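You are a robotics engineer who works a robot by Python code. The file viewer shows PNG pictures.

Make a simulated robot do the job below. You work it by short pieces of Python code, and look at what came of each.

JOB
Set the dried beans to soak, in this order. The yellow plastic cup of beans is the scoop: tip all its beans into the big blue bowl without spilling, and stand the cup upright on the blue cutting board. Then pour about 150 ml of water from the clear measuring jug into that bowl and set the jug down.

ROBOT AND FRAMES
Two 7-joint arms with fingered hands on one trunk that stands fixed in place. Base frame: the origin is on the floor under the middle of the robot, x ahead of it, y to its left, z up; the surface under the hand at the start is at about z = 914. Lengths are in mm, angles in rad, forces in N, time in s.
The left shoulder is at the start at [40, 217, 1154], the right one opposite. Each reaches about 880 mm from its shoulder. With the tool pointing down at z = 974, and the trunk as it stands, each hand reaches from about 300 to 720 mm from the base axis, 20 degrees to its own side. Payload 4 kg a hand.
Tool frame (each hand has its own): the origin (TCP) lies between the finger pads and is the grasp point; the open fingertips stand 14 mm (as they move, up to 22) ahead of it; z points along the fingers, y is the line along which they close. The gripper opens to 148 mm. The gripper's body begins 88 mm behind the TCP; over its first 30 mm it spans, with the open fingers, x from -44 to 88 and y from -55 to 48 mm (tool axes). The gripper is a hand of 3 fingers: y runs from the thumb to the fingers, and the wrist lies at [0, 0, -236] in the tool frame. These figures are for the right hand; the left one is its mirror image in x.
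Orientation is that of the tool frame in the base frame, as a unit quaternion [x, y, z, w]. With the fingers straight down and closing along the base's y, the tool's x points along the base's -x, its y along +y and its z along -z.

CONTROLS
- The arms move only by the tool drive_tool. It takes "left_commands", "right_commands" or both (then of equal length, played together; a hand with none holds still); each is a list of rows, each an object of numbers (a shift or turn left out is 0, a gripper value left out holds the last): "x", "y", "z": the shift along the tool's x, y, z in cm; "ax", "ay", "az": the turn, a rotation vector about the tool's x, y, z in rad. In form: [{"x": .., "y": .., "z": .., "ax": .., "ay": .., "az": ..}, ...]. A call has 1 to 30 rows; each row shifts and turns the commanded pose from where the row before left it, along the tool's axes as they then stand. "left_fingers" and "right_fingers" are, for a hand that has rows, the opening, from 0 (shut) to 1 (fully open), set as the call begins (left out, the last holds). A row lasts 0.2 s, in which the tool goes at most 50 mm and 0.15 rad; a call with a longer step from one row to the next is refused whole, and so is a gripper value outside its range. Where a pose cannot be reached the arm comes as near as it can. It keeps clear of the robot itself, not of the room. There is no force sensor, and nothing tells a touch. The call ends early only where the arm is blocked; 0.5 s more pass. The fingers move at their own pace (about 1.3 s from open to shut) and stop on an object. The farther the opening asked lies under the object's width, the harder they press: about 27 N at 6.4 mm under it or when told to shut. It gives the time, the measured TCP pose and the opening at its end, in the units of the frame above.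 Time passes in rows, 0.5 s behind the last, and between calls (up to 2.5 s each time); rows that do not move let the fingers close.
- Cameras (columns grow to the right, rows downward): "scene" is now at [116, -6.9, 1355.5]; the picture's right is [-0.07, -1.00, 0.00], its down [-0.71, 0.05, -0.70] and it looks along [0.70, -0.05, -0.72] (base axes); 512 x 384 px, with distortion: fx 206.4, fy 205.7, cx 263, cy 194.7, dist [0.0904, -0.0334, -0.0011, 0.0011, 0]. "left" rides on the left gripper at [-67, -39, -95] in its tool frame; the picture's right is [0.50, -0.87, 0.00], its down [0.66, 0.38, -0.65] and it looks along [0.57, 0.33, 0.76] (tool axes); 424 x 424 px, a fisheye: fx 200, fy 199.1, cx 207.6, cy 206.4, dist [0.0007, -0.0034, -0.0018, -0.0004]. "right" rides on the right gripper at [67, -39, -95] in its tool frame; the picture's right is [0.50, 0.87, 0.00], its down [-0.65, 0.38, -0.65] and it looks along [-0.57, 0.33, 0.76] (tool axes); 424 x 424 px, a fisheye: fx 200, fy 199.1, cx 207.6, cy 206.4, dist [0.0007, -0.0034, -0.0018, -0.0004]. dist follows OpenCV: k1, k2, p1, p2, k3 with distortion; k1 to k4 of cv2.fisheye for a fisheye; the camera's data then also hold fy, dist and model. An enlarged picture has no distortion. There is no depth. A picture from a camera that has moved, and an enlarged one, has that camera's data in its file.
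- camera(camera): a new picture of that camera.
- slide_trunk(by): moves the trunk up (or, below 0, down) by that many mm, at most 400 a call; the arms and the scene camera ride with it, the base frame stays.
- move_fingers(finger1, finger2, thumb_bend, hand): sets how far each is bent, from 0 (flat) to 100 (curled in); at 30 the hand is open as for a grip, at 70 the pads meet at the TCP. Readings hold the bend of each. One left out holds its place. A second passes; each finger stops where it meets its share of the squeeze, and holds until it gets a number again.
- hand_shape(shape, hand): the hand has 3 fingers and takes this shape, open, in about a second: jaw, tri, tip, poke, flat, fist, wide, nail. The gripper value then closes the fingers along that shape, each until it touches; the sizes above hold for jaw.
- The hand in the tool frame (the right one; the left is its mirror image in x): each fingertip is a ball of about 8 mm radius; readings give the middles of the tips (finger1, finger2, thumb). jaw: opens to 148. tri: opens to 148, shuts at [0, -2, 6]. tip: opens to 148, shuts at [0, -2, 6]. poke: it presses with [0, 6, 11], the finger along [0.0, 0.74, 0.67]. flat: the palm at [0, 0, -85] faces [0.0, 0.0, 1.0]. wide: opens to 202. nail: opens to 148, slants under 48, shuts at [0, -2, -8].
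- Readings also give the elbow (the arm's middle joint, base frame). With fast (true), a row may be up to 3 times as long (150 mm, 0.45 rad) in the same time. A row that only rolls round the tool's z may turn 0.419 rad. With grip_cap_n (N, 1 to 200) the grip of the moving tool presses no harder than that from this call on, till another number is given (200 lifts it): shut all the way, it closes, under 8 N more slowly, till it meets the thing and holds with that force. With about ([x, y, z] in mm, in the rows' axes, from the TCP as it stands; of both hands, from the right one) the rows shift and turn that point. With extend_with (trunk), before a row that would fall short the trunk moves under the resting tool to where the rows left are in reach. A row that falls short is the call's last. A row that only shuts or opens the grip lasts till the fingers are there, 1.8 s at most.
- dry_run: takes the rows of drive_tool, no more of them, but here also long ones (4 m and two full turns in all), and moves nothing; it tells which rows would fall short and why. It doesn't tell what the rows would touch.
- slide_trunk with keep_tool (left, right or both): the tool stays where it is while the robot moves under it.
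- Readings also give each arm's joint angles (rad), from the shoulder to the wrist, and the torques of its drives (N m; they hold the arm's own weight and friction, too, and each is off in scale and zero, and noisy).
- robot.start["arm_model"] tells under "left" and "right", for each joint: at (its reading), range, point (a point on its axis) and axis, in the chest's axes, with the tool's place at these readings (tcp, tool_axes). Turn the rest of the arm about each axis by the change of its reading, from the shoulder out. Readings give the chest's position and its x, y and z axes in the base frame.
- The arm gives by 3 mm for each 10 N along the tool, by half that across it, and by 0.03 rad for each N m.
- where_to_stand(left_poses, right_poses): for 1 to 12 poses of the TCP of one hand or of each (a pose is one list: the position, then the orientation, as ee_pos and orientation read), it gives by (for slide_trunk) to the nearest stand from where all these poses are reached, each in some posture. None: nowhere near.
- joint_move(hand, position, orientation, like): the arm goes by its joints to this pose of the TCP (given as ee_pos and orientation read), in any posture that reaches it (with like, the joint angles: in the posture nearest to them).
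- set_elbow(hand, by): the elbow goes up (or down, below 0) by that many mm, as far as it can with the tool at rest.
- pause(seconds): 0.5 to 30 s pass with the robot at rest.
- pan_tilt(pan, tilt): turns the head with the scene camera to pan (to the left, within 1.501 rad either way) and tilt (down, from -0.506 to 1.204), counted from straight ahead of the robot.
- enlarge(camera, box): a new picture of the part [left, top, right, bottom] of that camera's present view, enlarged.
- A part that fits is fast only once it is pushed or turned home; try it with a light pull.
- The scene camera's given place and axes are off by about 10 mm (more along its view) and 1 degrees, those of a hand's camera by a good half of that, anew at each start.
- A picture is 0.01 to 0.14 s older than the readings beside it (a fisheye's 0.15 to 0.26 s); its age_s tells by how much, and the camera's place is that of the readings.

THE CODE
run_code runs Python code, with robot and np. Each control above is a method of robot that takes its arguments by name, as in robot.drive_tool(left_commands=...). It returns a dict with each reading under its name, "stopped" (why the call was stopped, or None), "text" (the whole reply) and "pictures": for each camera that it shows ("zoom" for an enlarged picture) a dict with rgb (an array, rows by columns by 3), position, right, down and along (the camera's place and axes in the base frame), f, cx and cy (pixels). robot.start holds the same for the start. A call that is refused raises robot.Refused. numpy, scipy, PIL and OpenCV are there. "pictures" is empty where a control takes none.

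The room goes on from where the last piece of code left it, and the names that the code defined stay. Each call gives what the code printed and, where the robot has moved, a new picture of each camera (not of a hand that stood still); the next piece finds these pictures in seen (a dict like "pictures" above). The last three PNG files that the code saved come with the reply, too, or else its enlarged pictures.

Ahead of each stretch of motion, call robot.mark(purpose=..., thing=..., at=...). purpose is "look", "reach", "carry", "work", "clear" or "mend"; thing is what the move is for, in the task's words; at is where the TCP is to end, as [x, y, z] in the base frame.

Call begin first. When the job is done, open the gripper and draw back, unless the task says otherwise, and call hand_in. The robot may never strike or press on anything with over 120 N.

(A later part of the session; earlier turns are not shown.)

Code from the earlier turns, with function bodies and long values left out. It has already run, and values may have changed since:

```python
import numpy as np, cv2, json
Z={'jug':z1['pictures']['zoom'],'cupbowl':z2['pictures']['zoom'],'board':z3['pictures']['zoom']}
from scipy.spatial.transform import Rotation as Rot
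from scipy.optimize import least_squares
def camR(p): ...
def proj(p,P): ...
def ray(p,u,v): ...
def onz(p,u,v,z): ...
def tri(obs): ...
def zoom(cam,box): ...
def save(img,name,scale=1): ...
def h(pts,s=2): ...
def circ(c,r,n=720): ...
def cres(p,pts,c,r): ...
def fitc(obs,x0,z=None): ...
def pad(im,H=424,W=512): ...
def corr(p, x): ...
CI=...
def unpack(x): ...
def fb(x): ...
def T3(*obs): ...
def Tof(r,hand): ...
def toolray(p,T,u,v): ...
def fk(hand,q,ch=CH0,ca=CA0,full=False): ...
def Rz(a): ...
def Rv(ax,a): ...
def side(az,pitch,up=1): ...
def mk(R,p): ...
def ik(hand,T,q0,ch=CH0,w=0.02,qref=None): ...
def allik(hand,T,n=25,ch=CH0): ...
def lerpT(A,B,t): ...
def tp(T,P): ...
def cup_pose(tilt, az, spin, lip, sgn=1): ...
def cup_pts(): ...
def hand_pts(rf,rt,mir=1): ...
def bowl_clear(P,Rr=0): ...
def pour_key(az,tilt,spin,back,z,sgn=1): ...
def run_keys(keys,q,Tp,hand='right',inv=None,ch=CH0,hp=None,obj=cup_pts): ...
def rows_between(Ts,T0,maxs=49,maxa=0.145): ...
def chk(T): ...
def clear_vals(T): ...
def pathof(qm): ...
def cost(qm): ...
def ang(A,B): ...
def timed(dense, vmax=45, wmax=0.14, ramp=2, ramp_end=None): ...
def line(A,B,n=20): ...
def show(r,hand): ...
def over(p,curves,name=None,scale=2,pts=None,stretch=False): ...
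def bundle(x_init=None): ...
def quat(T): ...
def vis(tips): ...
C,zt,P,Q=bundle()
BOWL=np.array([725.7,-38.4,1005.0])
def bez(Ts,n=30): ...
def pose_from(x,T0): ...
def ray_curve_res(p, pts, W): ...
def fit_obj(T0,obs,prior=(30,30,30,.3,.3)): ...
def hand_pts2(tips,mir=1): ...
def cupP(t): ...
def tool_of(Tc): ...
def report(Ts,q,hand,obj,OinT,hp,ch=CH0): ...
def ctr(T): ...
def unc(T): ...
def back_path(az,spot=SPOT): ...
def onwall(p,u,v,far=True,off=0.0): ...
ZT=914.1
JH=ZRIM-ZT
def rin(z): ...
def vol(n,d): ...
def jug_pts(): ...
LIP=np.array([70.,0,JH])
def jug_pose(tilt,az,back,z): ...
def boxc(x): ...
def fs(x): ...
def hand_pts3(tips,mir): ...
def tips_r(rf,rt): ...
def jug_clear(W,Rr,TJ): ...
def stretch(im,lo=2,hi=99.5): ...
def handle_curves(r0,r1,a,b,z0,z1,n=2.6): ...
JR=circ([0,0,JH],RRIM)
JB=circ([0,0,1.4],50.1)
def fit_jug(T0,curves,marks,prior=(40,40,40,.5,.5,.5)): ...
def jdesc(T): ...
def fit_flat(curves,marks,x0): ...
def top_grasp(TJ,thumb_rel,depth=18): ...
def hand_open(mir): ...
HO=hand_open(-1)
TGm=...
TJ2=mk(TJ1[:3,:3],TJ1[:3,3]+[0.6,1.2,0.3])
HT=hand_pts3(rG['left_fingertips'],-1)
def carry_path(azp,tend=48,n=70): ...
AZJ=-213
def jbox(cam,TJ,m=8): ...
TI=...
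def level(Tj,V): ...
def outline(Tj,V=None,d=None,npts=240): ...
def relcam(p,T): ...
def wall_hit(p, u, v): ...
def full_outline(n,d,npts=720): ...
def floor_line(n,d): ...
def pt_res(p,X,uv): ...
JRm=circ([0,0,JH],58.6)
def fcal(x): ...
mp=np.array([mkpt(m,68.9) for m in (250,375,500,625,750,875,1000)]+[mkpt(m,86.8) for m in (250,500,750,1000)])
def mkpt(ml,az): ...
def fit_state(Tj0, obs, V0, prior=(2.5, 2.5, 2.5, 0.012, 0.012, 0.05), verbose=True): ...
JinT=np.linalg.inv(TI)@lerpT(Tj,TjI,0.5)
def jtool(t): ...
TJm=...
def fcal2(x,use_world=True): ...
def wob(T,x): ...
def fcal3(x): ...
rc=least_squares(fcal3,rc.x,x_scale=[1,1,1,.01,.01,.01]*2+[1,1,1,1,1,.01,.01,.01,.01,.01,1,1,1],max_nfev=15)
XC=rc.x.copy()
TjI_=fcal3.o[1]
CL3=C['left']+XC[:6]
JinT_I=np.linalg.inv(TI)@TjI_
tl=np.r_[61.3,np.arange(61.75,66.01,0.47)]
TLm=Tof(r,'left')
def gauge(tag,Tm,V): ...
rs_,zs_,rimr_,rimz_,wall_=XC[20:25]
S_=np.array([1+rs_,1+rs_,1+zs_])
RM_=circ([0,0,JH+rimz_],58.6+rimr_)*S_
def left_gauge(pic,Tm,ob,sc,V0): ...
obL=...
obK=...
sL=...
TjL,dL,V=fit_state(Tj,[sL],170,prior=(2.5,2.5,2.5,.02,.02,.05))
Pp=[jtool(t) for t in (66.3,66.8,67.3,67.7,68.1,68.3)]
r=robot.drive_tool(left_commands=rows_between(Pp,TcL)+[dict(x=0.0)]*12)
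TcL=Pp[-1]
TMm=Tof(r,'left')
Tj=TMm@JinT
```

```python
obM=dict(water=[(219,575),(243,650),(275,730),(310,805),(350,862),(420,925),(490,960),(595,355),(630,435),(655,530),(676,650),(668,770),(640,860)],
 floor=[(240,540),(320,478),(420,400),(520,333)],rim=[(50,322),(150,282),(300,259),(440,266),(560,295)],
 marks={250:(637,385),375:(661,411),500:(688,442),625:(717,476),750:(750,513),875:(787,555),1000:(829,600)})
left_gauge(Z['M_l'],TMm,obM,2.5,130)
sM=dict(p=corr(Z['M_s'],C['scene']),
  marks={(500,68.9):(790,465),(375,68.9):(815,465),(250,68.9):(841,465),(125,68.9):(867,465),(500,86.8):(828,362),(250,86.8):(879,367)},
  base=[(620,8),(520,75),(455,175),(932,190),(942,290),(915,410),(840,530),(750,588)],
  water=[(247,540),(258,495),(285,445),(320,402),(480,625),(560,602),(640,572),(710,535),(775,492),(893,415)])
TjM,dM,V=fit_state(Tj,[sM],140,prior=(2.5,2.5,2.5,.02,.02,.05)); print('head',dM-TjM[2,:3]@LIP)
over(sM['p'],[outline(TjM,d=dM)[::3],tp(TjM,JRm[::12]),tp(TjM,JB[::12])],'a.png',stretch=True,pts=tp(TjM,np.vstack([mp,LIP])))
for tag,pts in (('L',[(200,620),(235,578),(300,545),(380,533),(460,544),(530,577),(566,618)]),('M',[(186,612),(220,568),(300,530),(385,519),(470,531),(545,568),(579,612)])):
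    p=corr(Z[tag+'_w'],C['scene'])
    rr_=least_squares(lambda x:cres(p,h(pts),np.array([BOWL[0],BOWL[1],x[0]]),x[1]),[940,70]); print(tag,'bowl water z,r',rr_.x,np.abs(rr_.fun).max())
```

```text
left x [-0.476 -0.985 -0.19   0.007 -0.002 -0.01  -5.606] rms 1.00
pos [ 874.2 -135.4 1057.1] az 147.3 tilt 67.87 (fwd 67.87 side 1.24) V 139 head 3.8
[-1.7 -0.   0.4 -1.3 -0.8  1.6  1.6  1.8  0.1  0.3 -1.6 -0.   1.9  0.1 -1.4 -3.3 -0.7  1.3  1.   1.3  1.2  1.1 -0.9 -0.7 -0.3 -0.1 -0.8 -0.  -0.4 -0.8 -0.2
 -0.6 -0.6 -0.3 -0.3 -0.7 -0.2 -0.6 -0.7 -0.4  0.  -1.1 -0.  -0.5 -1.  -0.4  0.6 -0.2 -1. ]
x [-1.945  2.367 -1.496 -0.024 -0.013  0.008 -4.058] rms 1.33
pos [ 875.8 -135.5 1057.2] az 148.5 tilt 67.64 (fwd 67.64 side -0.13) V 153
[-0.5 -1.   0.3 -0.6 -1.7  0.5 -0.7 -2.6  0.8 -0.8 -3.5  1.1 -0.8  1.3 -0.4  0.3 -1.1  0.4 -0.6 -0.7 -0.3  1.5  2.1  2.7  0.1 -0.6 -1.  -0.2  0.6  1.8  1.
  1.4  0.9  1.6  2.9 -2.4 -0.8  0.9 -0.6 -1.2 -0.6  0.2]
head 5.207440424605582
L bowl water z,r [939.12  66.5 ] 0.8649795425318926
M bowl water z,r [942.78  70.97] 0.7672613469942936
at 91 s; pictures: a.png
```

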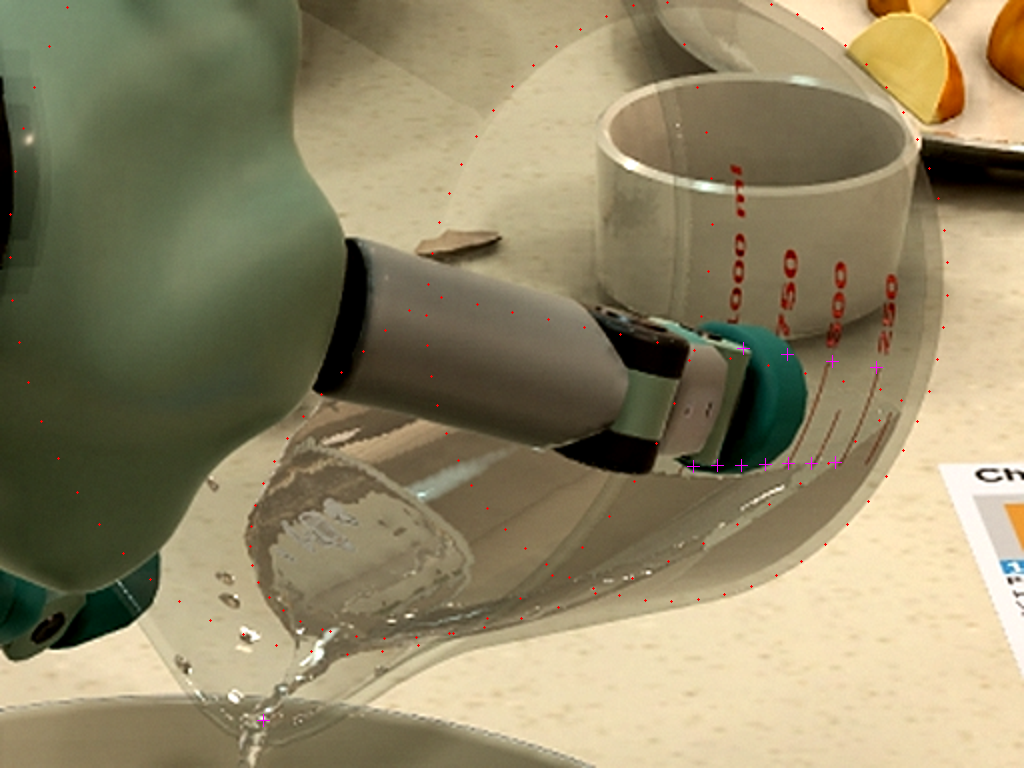

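```python
Pp=[jtool(t) for t in (68.6,68.9,69.1)]
back=[jtool(t) for t in (68,66,63.5,60.7,57.8,55,52.5,50.4,48.9,48)]
rows=rows_between(Pp,TcL)+[dict(x=0.0)]*13+rows_between(back,Pp[-1])
r=robot.drive_tool(left_commands=rows); show(r,'left'); TcL=back[-1]; rN=r; TNm=Tof(r,'left'); Tj=TNm@JinT; print(jdesc(Tj),tp(Tj,LIP))
def gauge2(tag):
    Z[tag+'_s']=zoom('scene',[252,78,300,118]); Z[tag+'_l']=zoom('left',[150,85,310,245]); Z[tag+'_w']=zoom('scene',[222,85,322,165])
    save(stretch(Z[tag+'_s']['rgb']),'a.png',2); save(stretch(Z[tag+'_l']['rgb'],8,99),'b.png',2.5); save(Z[tag+'_w']['rgb'],'c.png',2)
gauge2('N')
```

```text
t 99.2 stopped None
  ee_pos [766.9, -63.4, 1149.2]
  orientation [0.308, 0.86, -0.096, 0.396]
  opening 111.5
  bend [40.0, 41.0, 41.0]
  fingertips [[-55.7, 30.6, 5.8], [53.9, 30.2, 6.1], [-0.1, -64.6, 6.7]]
  joint angles [1.888, 0.012, -1.728, 0.724, -1.646, 1.023, -1.784]
  joint torques [22.49, 0.78, 4.3, -2.53, -0.41, -1.39, -0.03]
  elbow [389.4, 190.6, 1262.2]
  chest [4.5, -2.7, 1152.8]
pos [ 849.1 -120.3 1060.4] az 146.6 tilt 48.19 (fwd 48.19 side 0.17) [[ 719.48  -34.71 1105.44]]
at 99 s; pictures: scene, left, a.png, b.png, c.png
```

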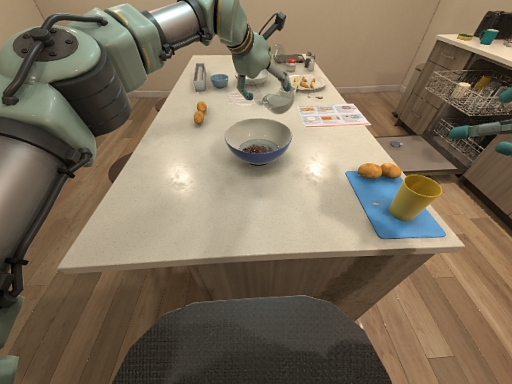

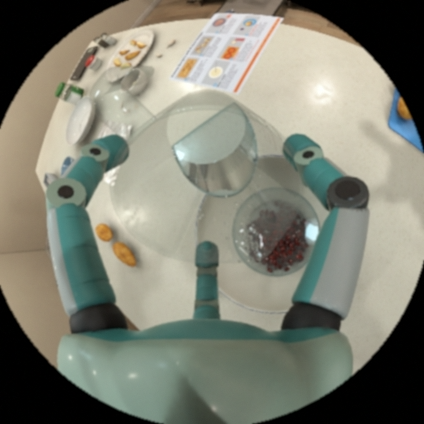

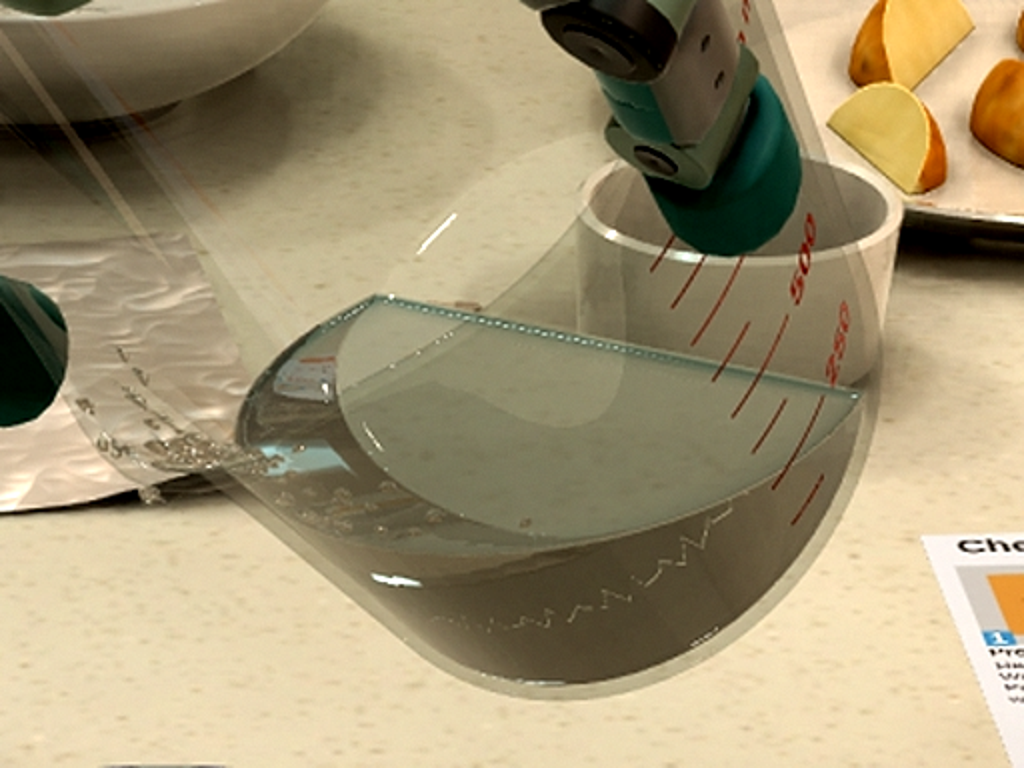

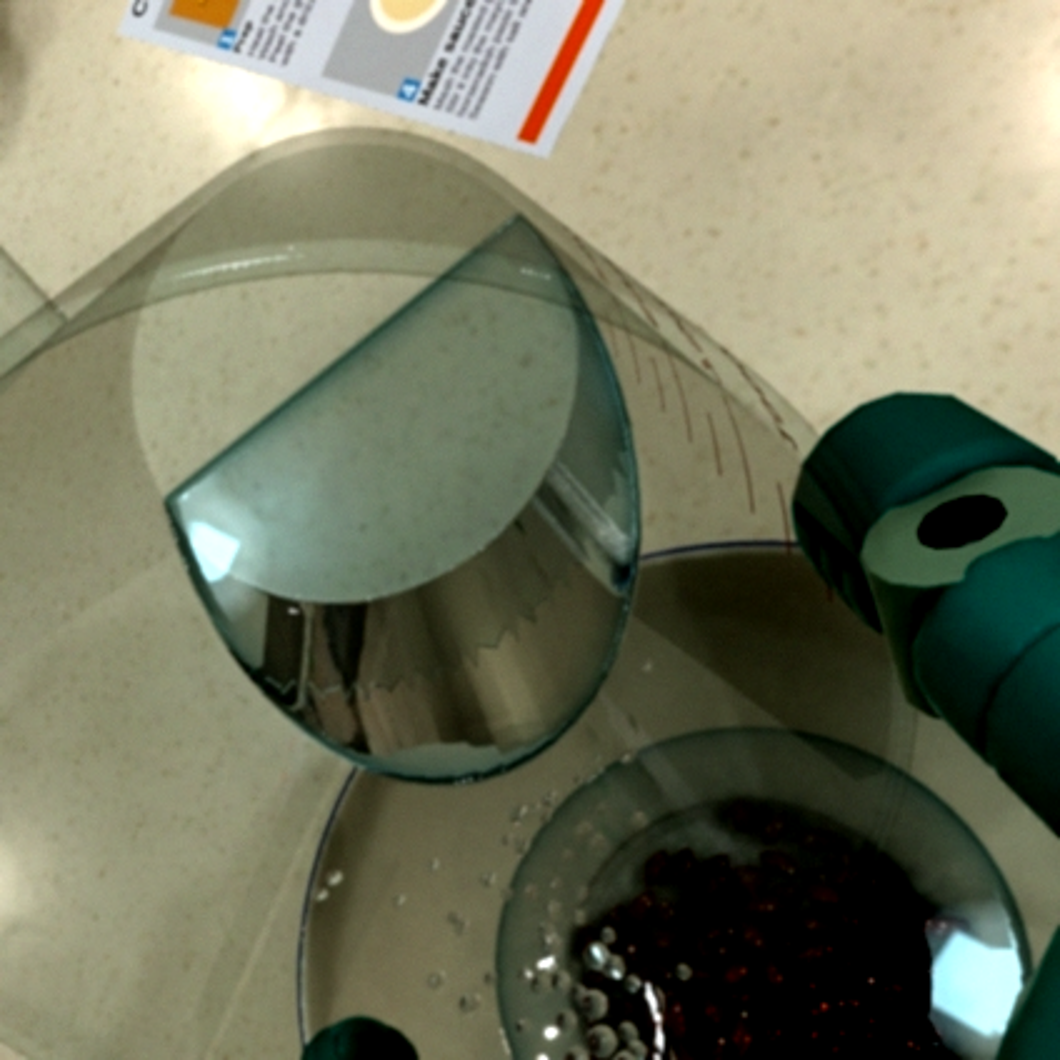

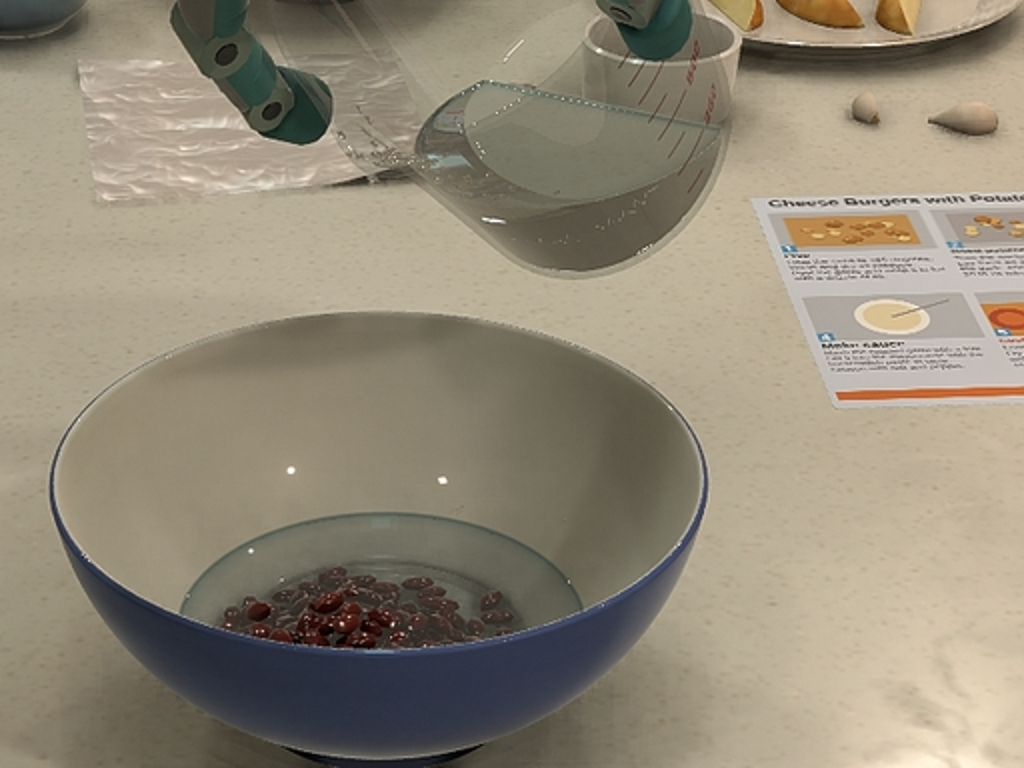

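```python
obN=dict(water=[(178,545),(205,615),(250,685),(310,737),(380,774),(450,784),(520,766),(585,712),(627,630),(640,520),(630,410),(595,315),(555,250)],
 floor=[(200,470),(280,407),(360,343),(440,277),(495,231)],rim=[(50,318),(150,278),(300,256),(440,262),(560,292)],
 marks={250:(638,385),375:(663,411),500:(690,442),625:(719,475),750:(752,512),875:(789,554),1000:(831,600)})
left_gauge(Z['N_l'],TNm,obN,2.5,135)
sN=dict(p=corr(Z['N_s'],C['scene']),
  marks={(1000,68.9):(651,272),(875,68.9):(672,308),(750,68.9):(692,345),(625,68.9):(713,381),(500,68.9):(733,417),(375,68.9):(753,453),(250,68.9):(773,489),(125,68.9):(793,525),(500,86.8):(787,315),(250,86.8):(824,396)},
  base=[(490,692),(570,700),(670,677),(770,611),(838,520),(873,420),(600,133),(510,162),(440,212)],
  water=[(235,432),(245,395),(280,355),(330,320),(600,538),(690,513),(770,476),(830,430)],
  floor=[(420,301),(520,322),(620,343),(720,365),(820,387)])
TjN,dN,V=fit_state(Tj,[sN],140,prior=(2.5,2.5,2.5,.02,.02,.05))
over(sN['p'],[outline(TjN,d=dN)[::3],tp(TjN,JRm[::12]),tp(TjN,JB[::12])],'a.png',stretch=True,pts=tp(TjN,np.vstack([mp,LIP])))
p=corr(Z['N_w'],C['scene']); pts=[(181,608),(215,563),(295,524),(380,512),(470,524),(548,562),(582,606)]
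rr_=least_squares(lambda x:cres(p,h(pts),np.array([BOWL[0],BOWL[1],x[0]]),x[1]),[940,70]); print('bowl water z,r',rr_.x,np.abs(rr_.fun).max())
```

```text
left x [-0.579  0.489  0.817 -0.002 -0.009  0.003 12.103] rms 0.73
pos [ 847.7 -120.  1060.2] az 148.2 tilt 47.30 (fwd 47.28 side 1.54) V 141 head -35.9
[-0.3 -1.6 -2.2  0.1  0.4  0.6  0.2 -0.4 -0.6  0.7 -1.  -1.2 -1.5  1.4  1.3  0.8 -0.4 -1.4 -0.7 -0.7  0.1  0.4  0.8  0.1 -0.3  0.   0.5 -0.5  0.2 -0.  -0.3
 -0.  -0.1 -0.  -0.   0.1  0.2  0.1 -0.3  0.4 -0.2 -0.   0.4  0.  -0.6  0.5  1.6 -0.2 -0.7  0.3]
x [-1.205  1.59  -2.587 -0.014 -0.     0.023 11.88 ] rms 1.11
pos [ 851.4 -121.7 1059.6] az 148.1 tilt 48.18 (fwd 48.17 side 0.64) V 144
[-0.1  1.9 -0.8  0.2  1.2 -0.6 -0.1  0.6 -0.2  0.  -0.2  0.1 -0.2 -1.   0.5 -0.4 -1.9  0.9 -0.6 -2.6  1.2 -0.7 -3.4  1.5  0.1 -0.5  0.2 -0.3 -2.6  1.1 -0.6
  0.8  1.3  1.5  2.   2.   1.7 -0.1 -0.8  0.2 -0.7  0.2  1.   1.5  1.3  1.2  1.4  0.5  0.3  0.2  0.4  0.6 -0.5  0.6 -1.  -0.7 -0.   0.5]
bowl water z,r [943.82  72.21] 0.6814760147530075
at 99 s; pictures: a.png
```

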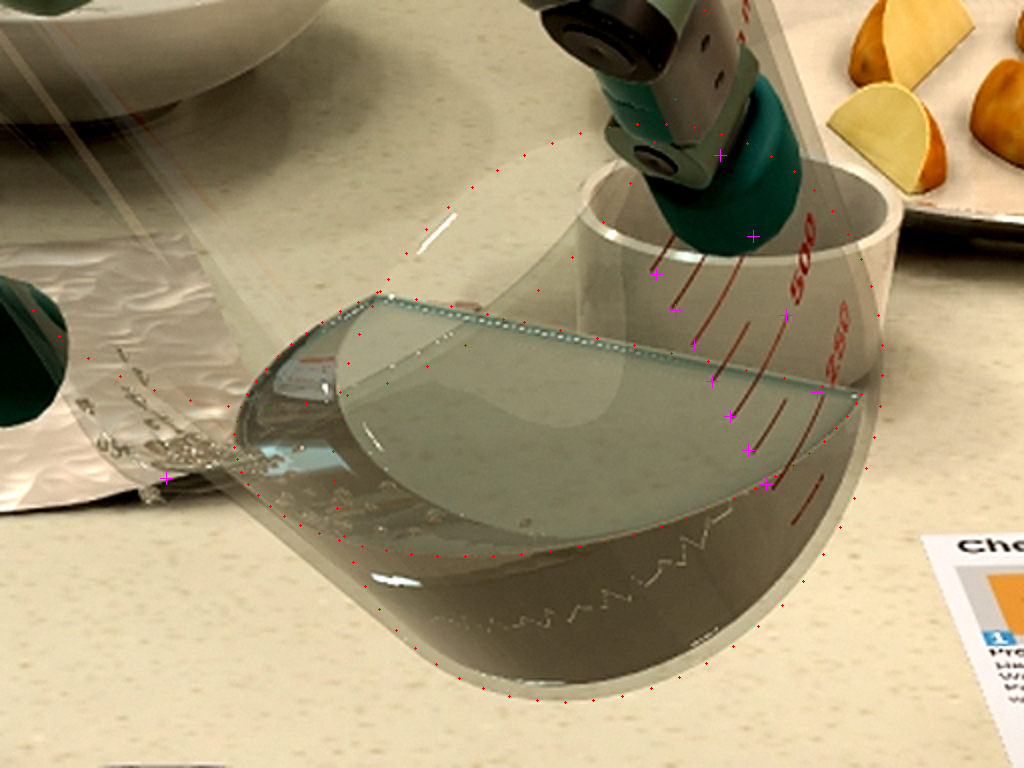

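```python
JinT0=np.linalg.inv(TGm)@TJ2
TJend=mk(Rz(-93),[420,164,ZT+0.3]); Tend=TJend@np.linalg.inv(JinT0)
# level the tool exactly as at the grasp
print(Tend)
Ts=TcL@JinT0; Th_=mk(TJend[:3,:3],TJend[:3,3]+[0,0,16])
c0=tp(Th_,[0,0,100])[0]; ce=tp(Ts,[0,0,100])[0]; ps=[c0,c0+[0,0,125],ce+[-190,75,40],ce]
Rfix=Ts[:3,:3]@(Rz(AZJ)@Rv([0,1,0],48)).T
D=[]
for t in np.linspace(1,0,101):
    p=(1-t)**3*ps[0]+3*t*(1-t)**2*ps[1]+3*t*t*(1-t)*ps[2]+t**3*ps[3]
    u=np.clip((t-0.06)/0.76,0,1); u=u*u*(3-2*u)*0.5+u*0.5
    w=np.clip((t-0.45)/0.55,0,1); w=w**1.35
    R=Rot.from_rotvec(Rot.from_matrix(Rfix).as_rotvec()*t).as_matrix()@Rz(-93+(AZJ+93)*u)@Rv([0,1,0],48*w); D.append(mk(R,p-R@np.array([0,0,100.]))@np.linalg.inv(JinT0))
Pb=timed(D,vmax=30,wmax=.125,ramp=3,ramp_end=3); print(len(Pb))
report(Pb[::2]+[Pb[-1]],np.array(rN['left_joint angles']),'left',jug_pts(),JinT0,HT)
rows=rows_between(Pb,TcL)
if len(rows)<=30: print(robot.dry_run(left_commands=rows)['text'])
```

```text
[[  -0.17   -0.98   -0.    419.97]
 [  -0.98    0.17   -0.01  164.41]
 [   0.01    0.     -1.   1048.  ]
 [   0.      0.      0.      1.  ]]
25
[ 762.  -61. 1150.] tilt 47 [ 1.89 -0.   -1.74  0.69 -1.64  1.06 -1.81] el [ 390.  185. 1264.] err 0 obj 18 hand 116 low 1022
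[ 728.  -47. 1160.] tilt 39 [ 1.96  0.02 -1.78  0.76 -1.61  1.23 -1.84] el [ 382.  195. 1288.] err 0 obj 42 hand 126 low 1025
[ 676.  -21. 1171.] tilt 28 [ 2.06  0.06 -1.84  0.84 -1.57  1.49 -1.92] el [ 369.  208. 1320.] err 0 obj 64 hand 127 low 1030
[ 627.    5. 1178.] tilt 19 [ 2.16  0.07 -1.92  0.94 -1.57  1.68 -1.78] el [ 353.  214. 1348.] err 0 obj 30 hand 148 low 1035
[ 590.   29. 1179.] tilt 11 [ 2.22  0.09 -1.97  1.02 -1.55  1.83 -1.62] el [ 342.  223. 1365.] err 0 obj 45 hand 161 low 1038
[ 558.   52. 1177.] tilt 6 [ 2.25  0.14 -2.    1.1  -1.53  1.91 -1.42] el [ 334.  240. 1374.] err 0 obj 48 hand 166 low 1039
[ 530.   74. 1173.] tilt 1 [ 2.27  0.22 -2.01  1.21 -1.49  1.95 -1.18] el [ 327.  268. 1379.] err 0 obj 73 hand 169 low 1038
[ 503.   96. 1165.] tilt 0 [ 2.3   0.31 -2.    1.38 -1.48  1.91 -0.85] el [ 316.  303. 1382.] err 0 obj 104 hand 173 low 1032
[ 478.  116. 1155.] tilt 0 [ 2.32  0.4  -1.99  1.54 -1.47  1.86 -0.51] el [ 304.  334. 1382.] err 0 obj 133 hand 177 low 1021
[ 455.  134. 1141.] tilt 0 [ 2.34  0.49 -1.99  1.69 -1.47  1.81 -0.18] el [ 293.  362. 1378.] err 0 obj 160 hand 184 low 1007
[ 436.  151. 1119.] tilt 0 [ 2.33  0.56 -2.    1.82 -1.48  1.75  0.15] el [ 285.  387. 1369.] err 0 obj 184 hand 193 low 986
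[ 422.  163. 1086.] tilt 0 [ 2.3   0.62 -2.01  1.94 -1.52  1.67  0.46] el [ 285.  405. 1353.] err 0 obj 200 hand 198 low 953
[ 420.  164. 1064.] tilt 0 [ 2.26  0.63 -2.02  1.98 -1.55  1.62  0.51] el [ 290.  409. 1342.] err 0 obj 201 hand 194 low 930
[ 420.  164. 1064.] tilt 0 [ 2.26  0.63 -2.02  1.98 -1.55  1.62  0.51] el [ 290.  409. 1342.] err 0 obj 201 hand 194 low 930
every row is in reach
left fingertips at the last pose, as now bent (base frame): [[400.0, 225.0, 1058.0], [381.0, 118.0, 1059.0], [483.0, 154.0, 1057.0]]
at 99 s; pictures: scene
```

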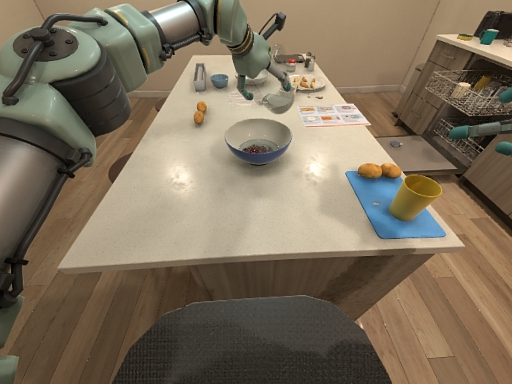

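```python
robot.mark(purpose='carry',thing='clear measuring jug back to the counter',at=[420,164,1047])
r=robot.drive_tool(left_commands=rows); TcL=Pb[-1]; show(r,'left'); TO=Tof(r,'left'); print(jdesc(TO@JinT0))
if r['stopped'] is None and np.linalg.norm(TO[:3,3]-TcL[:3,3])<5:
    dz=(TO@JinT0)[2,3]-(ZT-0.8)
    Pd=[mk(TcL[:3,:3],TcL[:3,3]-[0,0,dz*f]) for f in (0.3,0.6,0.82,0.95,1.0)]
    r=robot.drive_tool(left_commands=rows_between(Pd,TcL)); TcL=Pd[-1]; show(r,'left'); TP_=Tof(r,'left'); Tj=TP_@JinT0; print(jdesc(Tj))
    Z['P_j']=zoom('scene',[105,160,215,262])
    over(corr(Z['P_j'],C['scene']),[tp(Tj,JR[::12]),tp(Tj,JB[::12])],'a.png',stretch=True)
```

```text
t 104.6 stopped None
  ee_pos [420.3, 165.3, 1064.8]
  orientation [-0.641, 0.768, -0.003, -0.006]
  opening 111.5
  bend [40.0, 41.0, 41.0]
  fingertips [[-55.7, 30.6, 5.8], [53.9, 30.2, 6.1], [-0.1, -64.6, 6.7]]
  joint angles [2.285, 0.634, -2.04, 1.99, -1.525, 1.609, 0.503]
  joint torques [14.77, -3.75, 5.45, -3.73, -0.11, -0.19, -0.12]
  elbow [284.9, 410.4, 1347.9]
  chest [4.2, -0.8, 1152.6]
pos [420.  164.1 931.2] az -93.2 tilt 0.36 (fwd -0.33 side -0.12)
t 105.7 stopped None
  ee_pos [420.0, 166.8, 1049.1]
  orientation [-0.64, 0.768, -0.003, -0.005]
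  opening 111.5
  bend [40.0, 41.0, 41.0]
  fingertips [[-55.7, 30.6, 5.8], [53.9, 30.2, 6.1], [-0.4, -65.1, 6.8]]
  joint angles [2.255, 0.641, -2.047, 2.014, -1.55, 1.576, 0.536]
  joint torques [13.37, -3.85, 4.83, -3.58, -0.37, -0.24, -0.12]
  elbow [288.0, 414.0, 1336.6]
  chest [4.1, -0.9, 1152.6]
pos [419.9 165.8 915.5] az -93.3 tilt 0.26 (fwd -0.26 side -0.04)
at 106 s; pictures: scene, left, a.png
```

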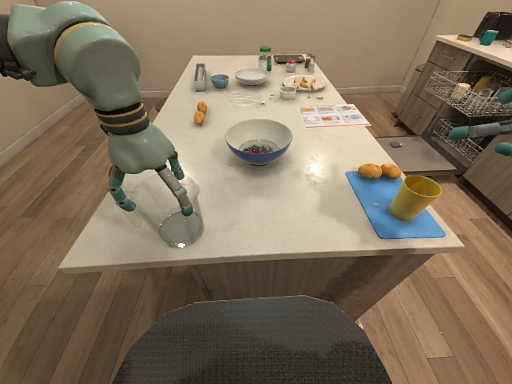

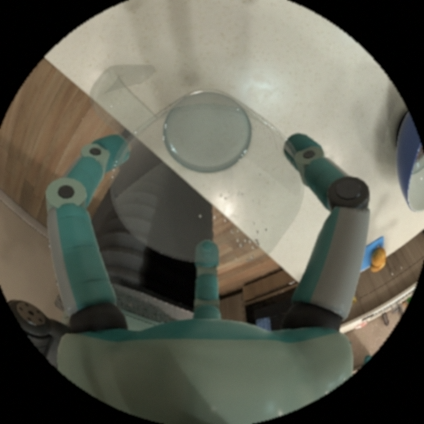

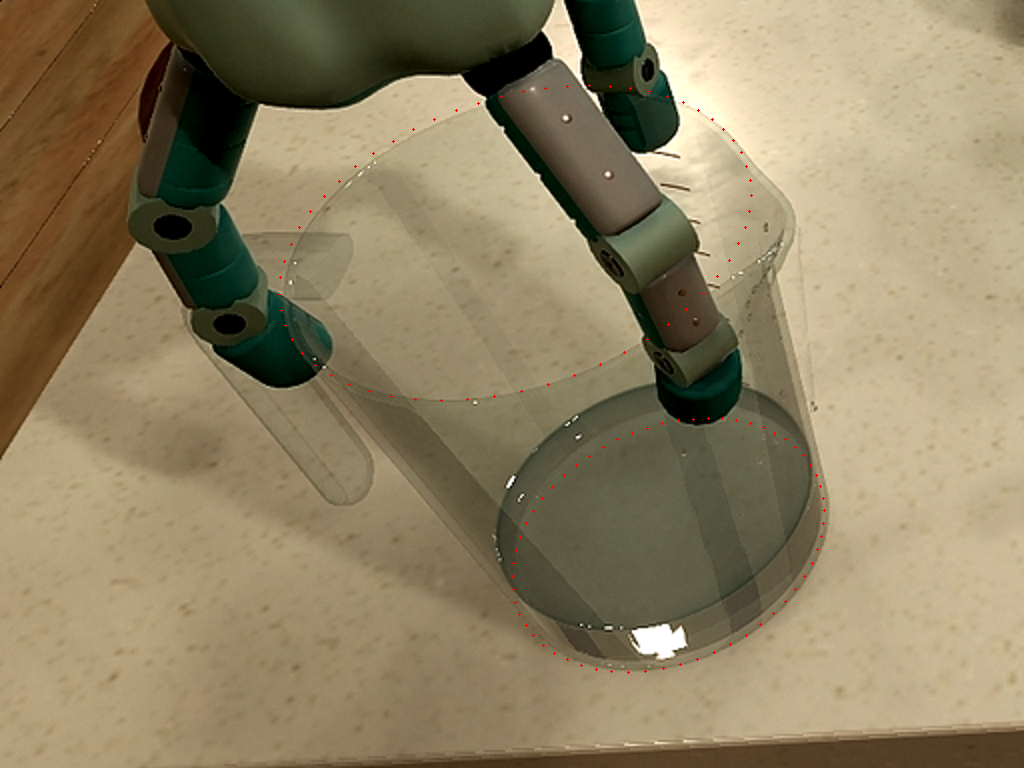

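```python
Td=mk(TcL[:3,:3],TcL[:3,3]-[0,0,2.2])
r=robot.drive_tool(left_commands=rows_between([Td],TcL)); TcL=Td; print(r['left_ee_pos'],r['left_joint torques'])
robot.mark(purpose='clear',thing='clear measuring jug',at=[395,215,1200])
r=robot.drive_tool(left_commands=[dict(x=0.0)],left_fingers=1.0); show(r,'left')
if r['left_opening']>140:
    Tu=mk(TcL[:3,:3],[395,215,1200]); m1=mk(TcL[:3,:3],TcL[:3,3]+[0,0,100])
    Pu=timed(bez([TcL,m1,m1,Tu]),vmax=36,ramp=2,ramp_end=2)
    print(np.array([jug_clear(tp(T,HO[0]),HO[1],Tj) for T in Pu]).round())
    r=robot.drive_tool(left_commands=rows_between(Pu,TcL)); TcL=Pu[-1]; show(r,'left'); rZ=r
    Z['Z_j']=zoom('scene',[108,165,212,260]); Z['Z_b']=zoom('scene',[190,100,330,200]); Z['Z_c']=zoom('scene',[335,150,470,255])
    save(stretch(Z['Z_j']['rgb']),'a.png',2); save(Z['Z_b']['rgb'],'b.png',2); save(Z['Z_c']['rgb'],'c.png',2)
```

```text
[419.5, 165.9, 1048.1] [11.58, -3.28, 3.2, -2.82, -0.41, -0.35, -0.07]
t 108.1 stopped None
  ee_pos [420.3, 166.2, 1045.6]
  orientation [-0.64, 0.768, -0.003, -0.005]
  opening 148.0
  bend [30.0, 30.0, 30.0]
  fingertips [[-71.4, 41.8, 5.9], [71.0, 41.7, 6.4], [0.3, -81.9, 6.1]]
  joint angles [2.244, 0.641, -2.049, 2.018, -1.557, 1.567, 0.545]
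  joint torques [13.58, -3.14, 4.69, -3.24, -0.17, -0.24, -0.13]
  elbow [288.2, 412.4, 1336.3]
  chest [3.8, -1.3, 1153.8]
[[  8.  10.]
 [ 15.  16.]
 [ 42.  44.]
 [ 72.  77.]
 [ 99. 107.]
 [115. 126.]
 [123. 134.]]
t 110.0 stopped None
  ee_pos [396.8, 217.1, 1200.1]
  orientation [-0.64, 0.768, -0.004, -0.006]
  opening 148.0
  bend [30.0, 30.0, 30.0]
  fingertips [[-71.4, 41.8, 5.9], [71.0, 41.7, 6.4], [0.3, -81.9, 6.1]]
  joint angles [2.581, 0.693, -2.077, 1.796, -1.463, 1.99, 0.089]
  joint torques [11.83, -5.63, 3.58, -4.05, -0.19, -0.15, -0.13]
  elbow [208.0, 430.4, 1399.9]
  chest [3.2, -1.2, 1154.3]
at 110 s; pictures: scene, left, a.png, b.png, c.png
```

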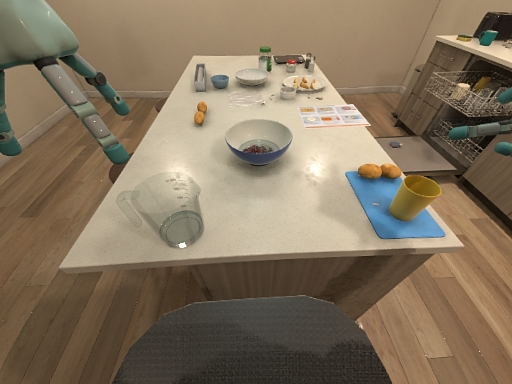

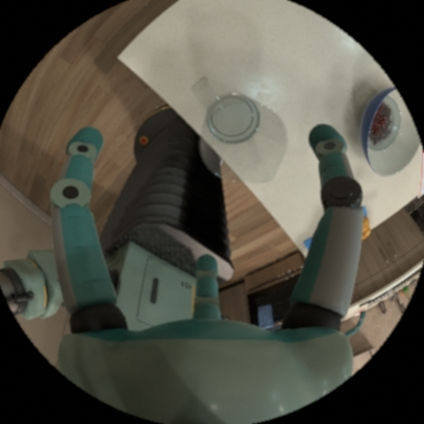

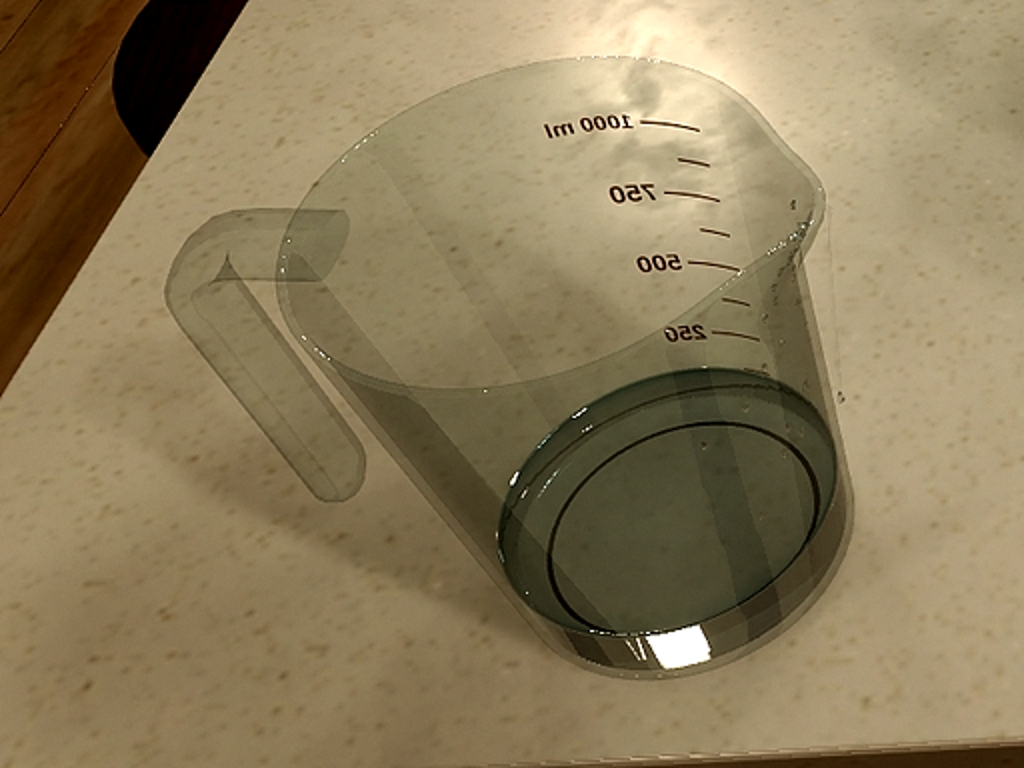

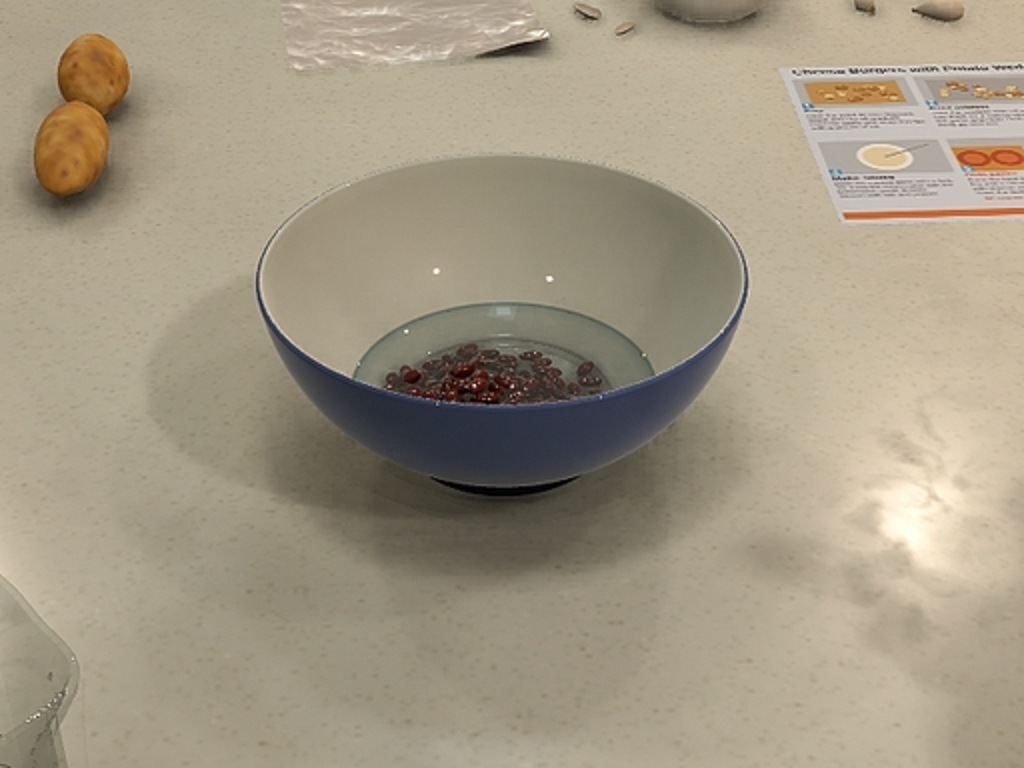

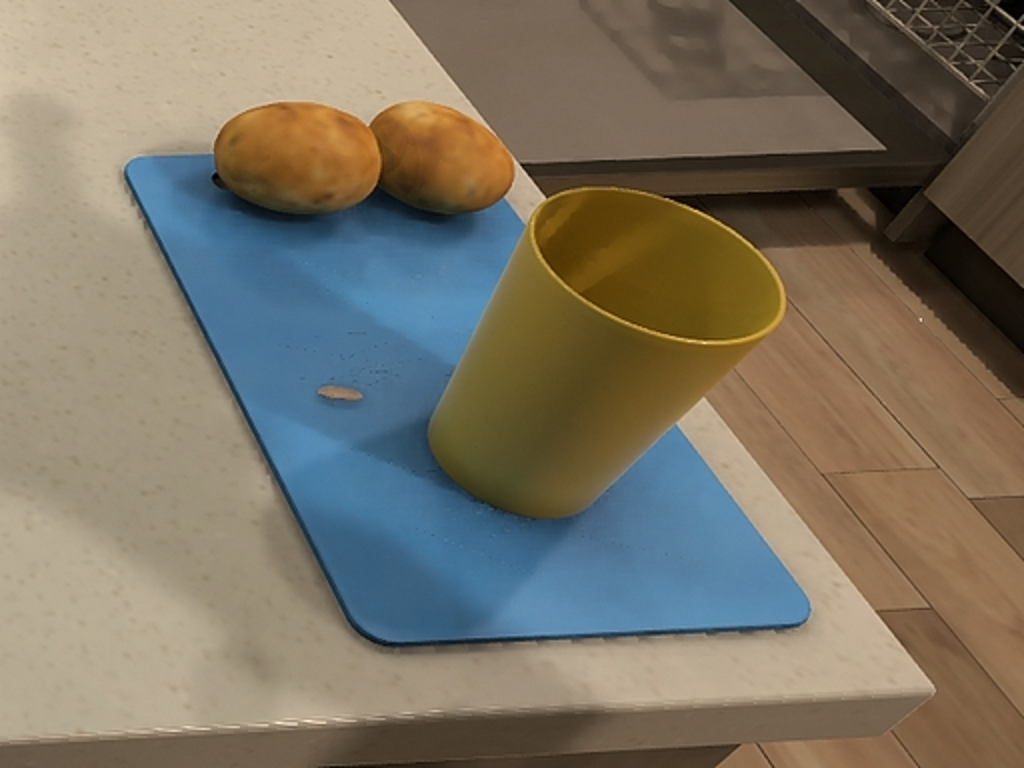

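```python
zj=corr(Z['Z_j'],C['scene'])
rim=h([(277,285),(300,205),(370,133),(480,77),(610,57),(330,360),(420,388),(500,388)])
base=h([(580,668),(650,680),(740,655),(815,595),(854,510)])
mo={'1000a':(641,122),'1000b':(700,131),'875':(694,162),'750a':(664,193),'750b':(720,201),'625':(715,232),'500a':(688,262),'500b':(741,270),'375':(737,301)}
TJZ,e=fit_flat([(zj,rim,JR),(zj,base,JB)],[(zj,mo)],[420,165,-93]); print(jdesc(TJZ),e)
wat=h([(497,545),(515,475),(580,408),(650,375),(710,367),(790,387),(837,460),(810,545),(730,610),(620,635),(535,608)])
def lev(p,pts,T): return least_squares(lambda x:ray_curve_res(p,pts,tp(T,circ([0,0,x[0]],rin(x[0])))),[30.]).x[0]
z1=lev(zj,wat,TJZ)
s0=corr(Z['sjug'],C['scene'])
T00,e=fit_flat([(s0,CI['jrim'][0][1],JR)],[(s0,{'1000a':(641,123),'1000b':(704,132),'875':(698,166),'750a':(667,197),'750b':(726,207),'625':(721,240),'500a':(692,271),'500b':(748,281),'375':(744,313)})],[405,162,-93])
z0=lev(s0,CI['water'][0][1],T00); up=np.array([0,0,1.])
print('levels',z0,z1,'ml',vol(up,z0),vol(up,z1),'poured',vol(up,z0)-vol(up,z1))
a=zoom('left',[330,60,424,200]); save(a['rgb'],'a.png',2)
save(robot.camera(camera='right')['pictures']['right']['rgb'],'b.png',2)
a=zoom('scene',[130,50,390,270]); save(a['rgb'],'c.png',2)
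```

```text
code52:21: RuntimeWarning: invalid value encountered in arccos
  return 'pos %s az %.1f tilt %.2f (fwd %.2f side %.2f)'%(T[:3,3].round(1),np.degrees(np.arctan2(-T[0,1],T[1,1])),np.degrees(np.arccos(a[2])),np.degrees(np.arctan2(-T[2,0],T[2,2])),np.degrees(np.arcsin(T[2,1])))
pos [420.3 164.8 914.1] az -94.3 tilt nan (fwd 0.00 side 0.00) 0.4477755835594832
levels 44.48601600281168 24.378978322146683 ml 292.99212802249343 136.4881920287175 poured 156.50393599377594
at 110 s; pictures: a.png, b.png, c.png
```

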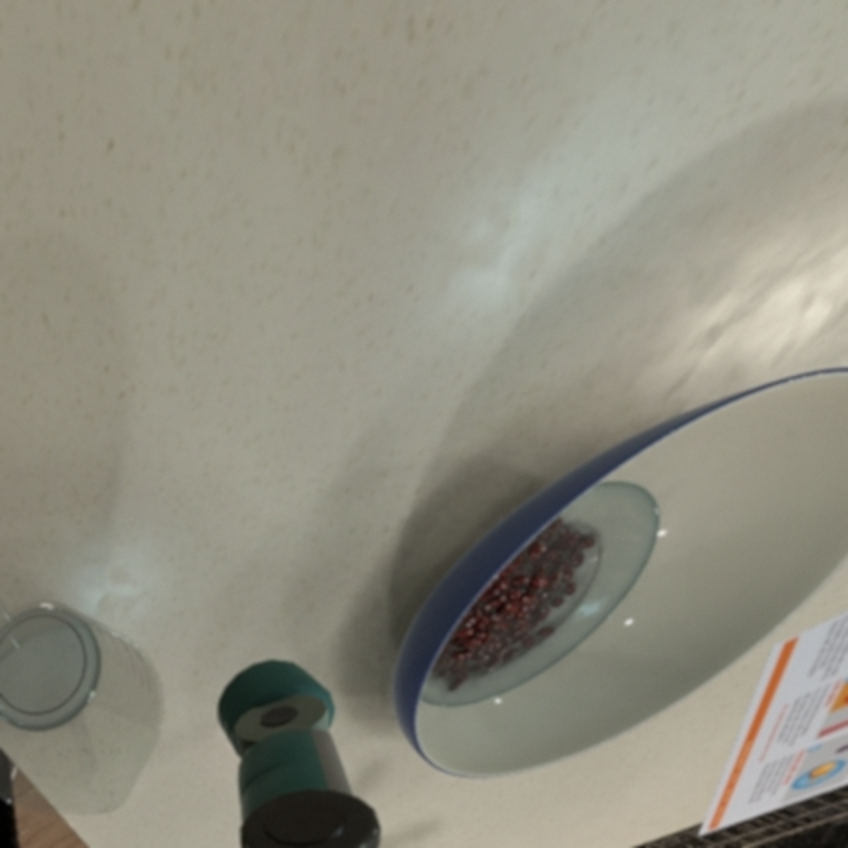

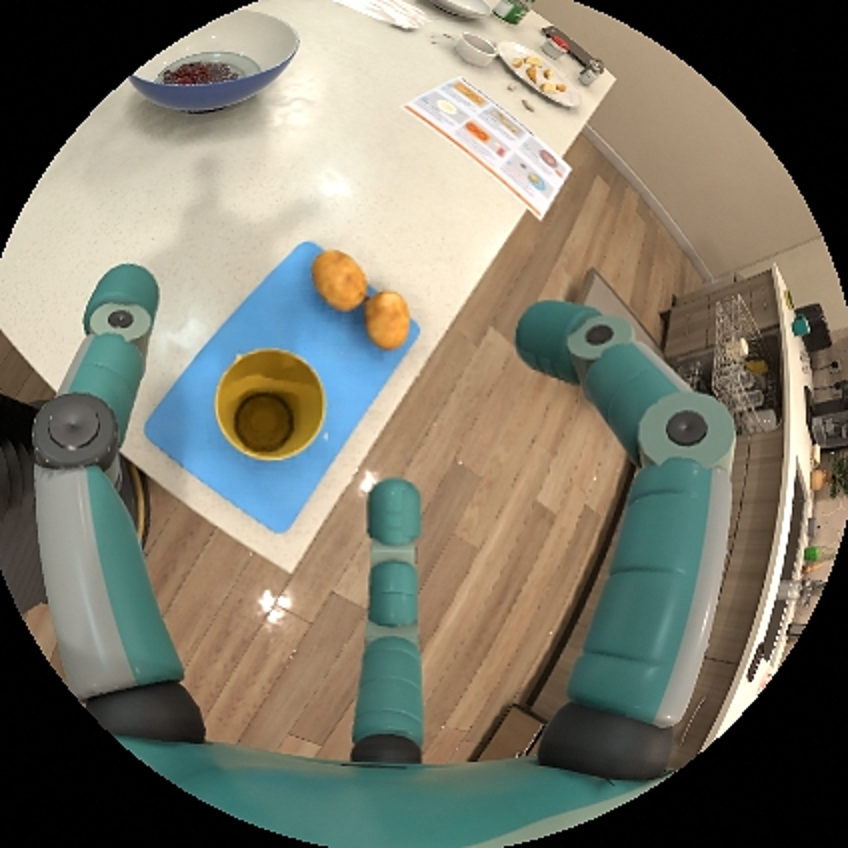

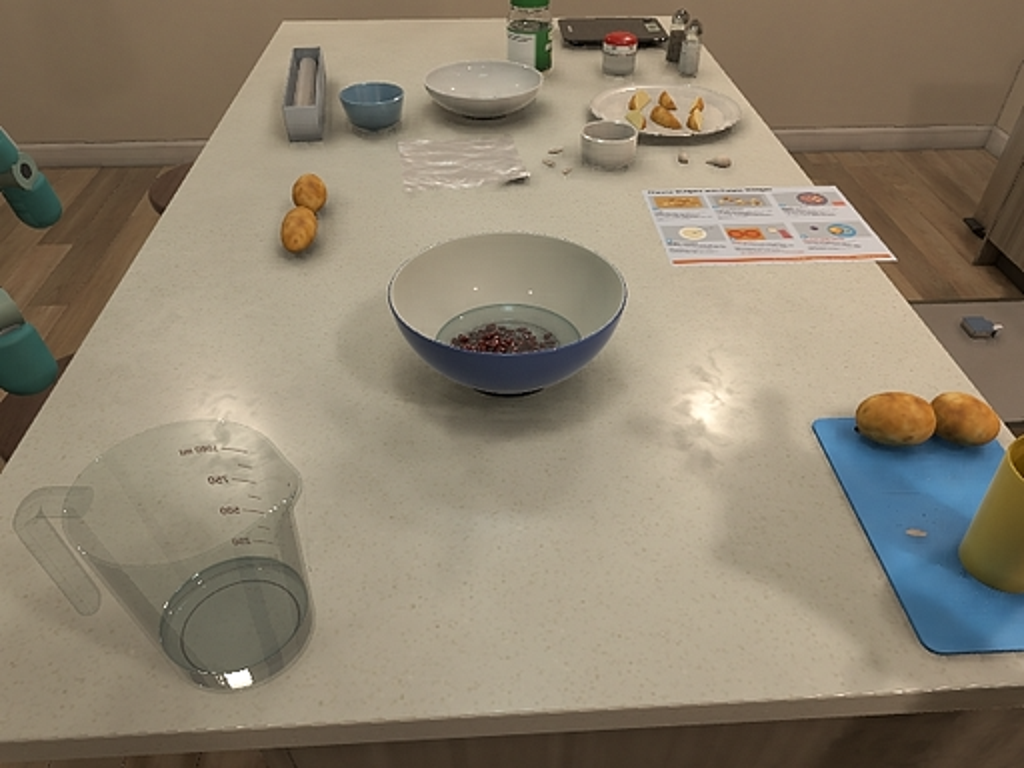

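Request:
hand_in()

```text
Handed in.
```

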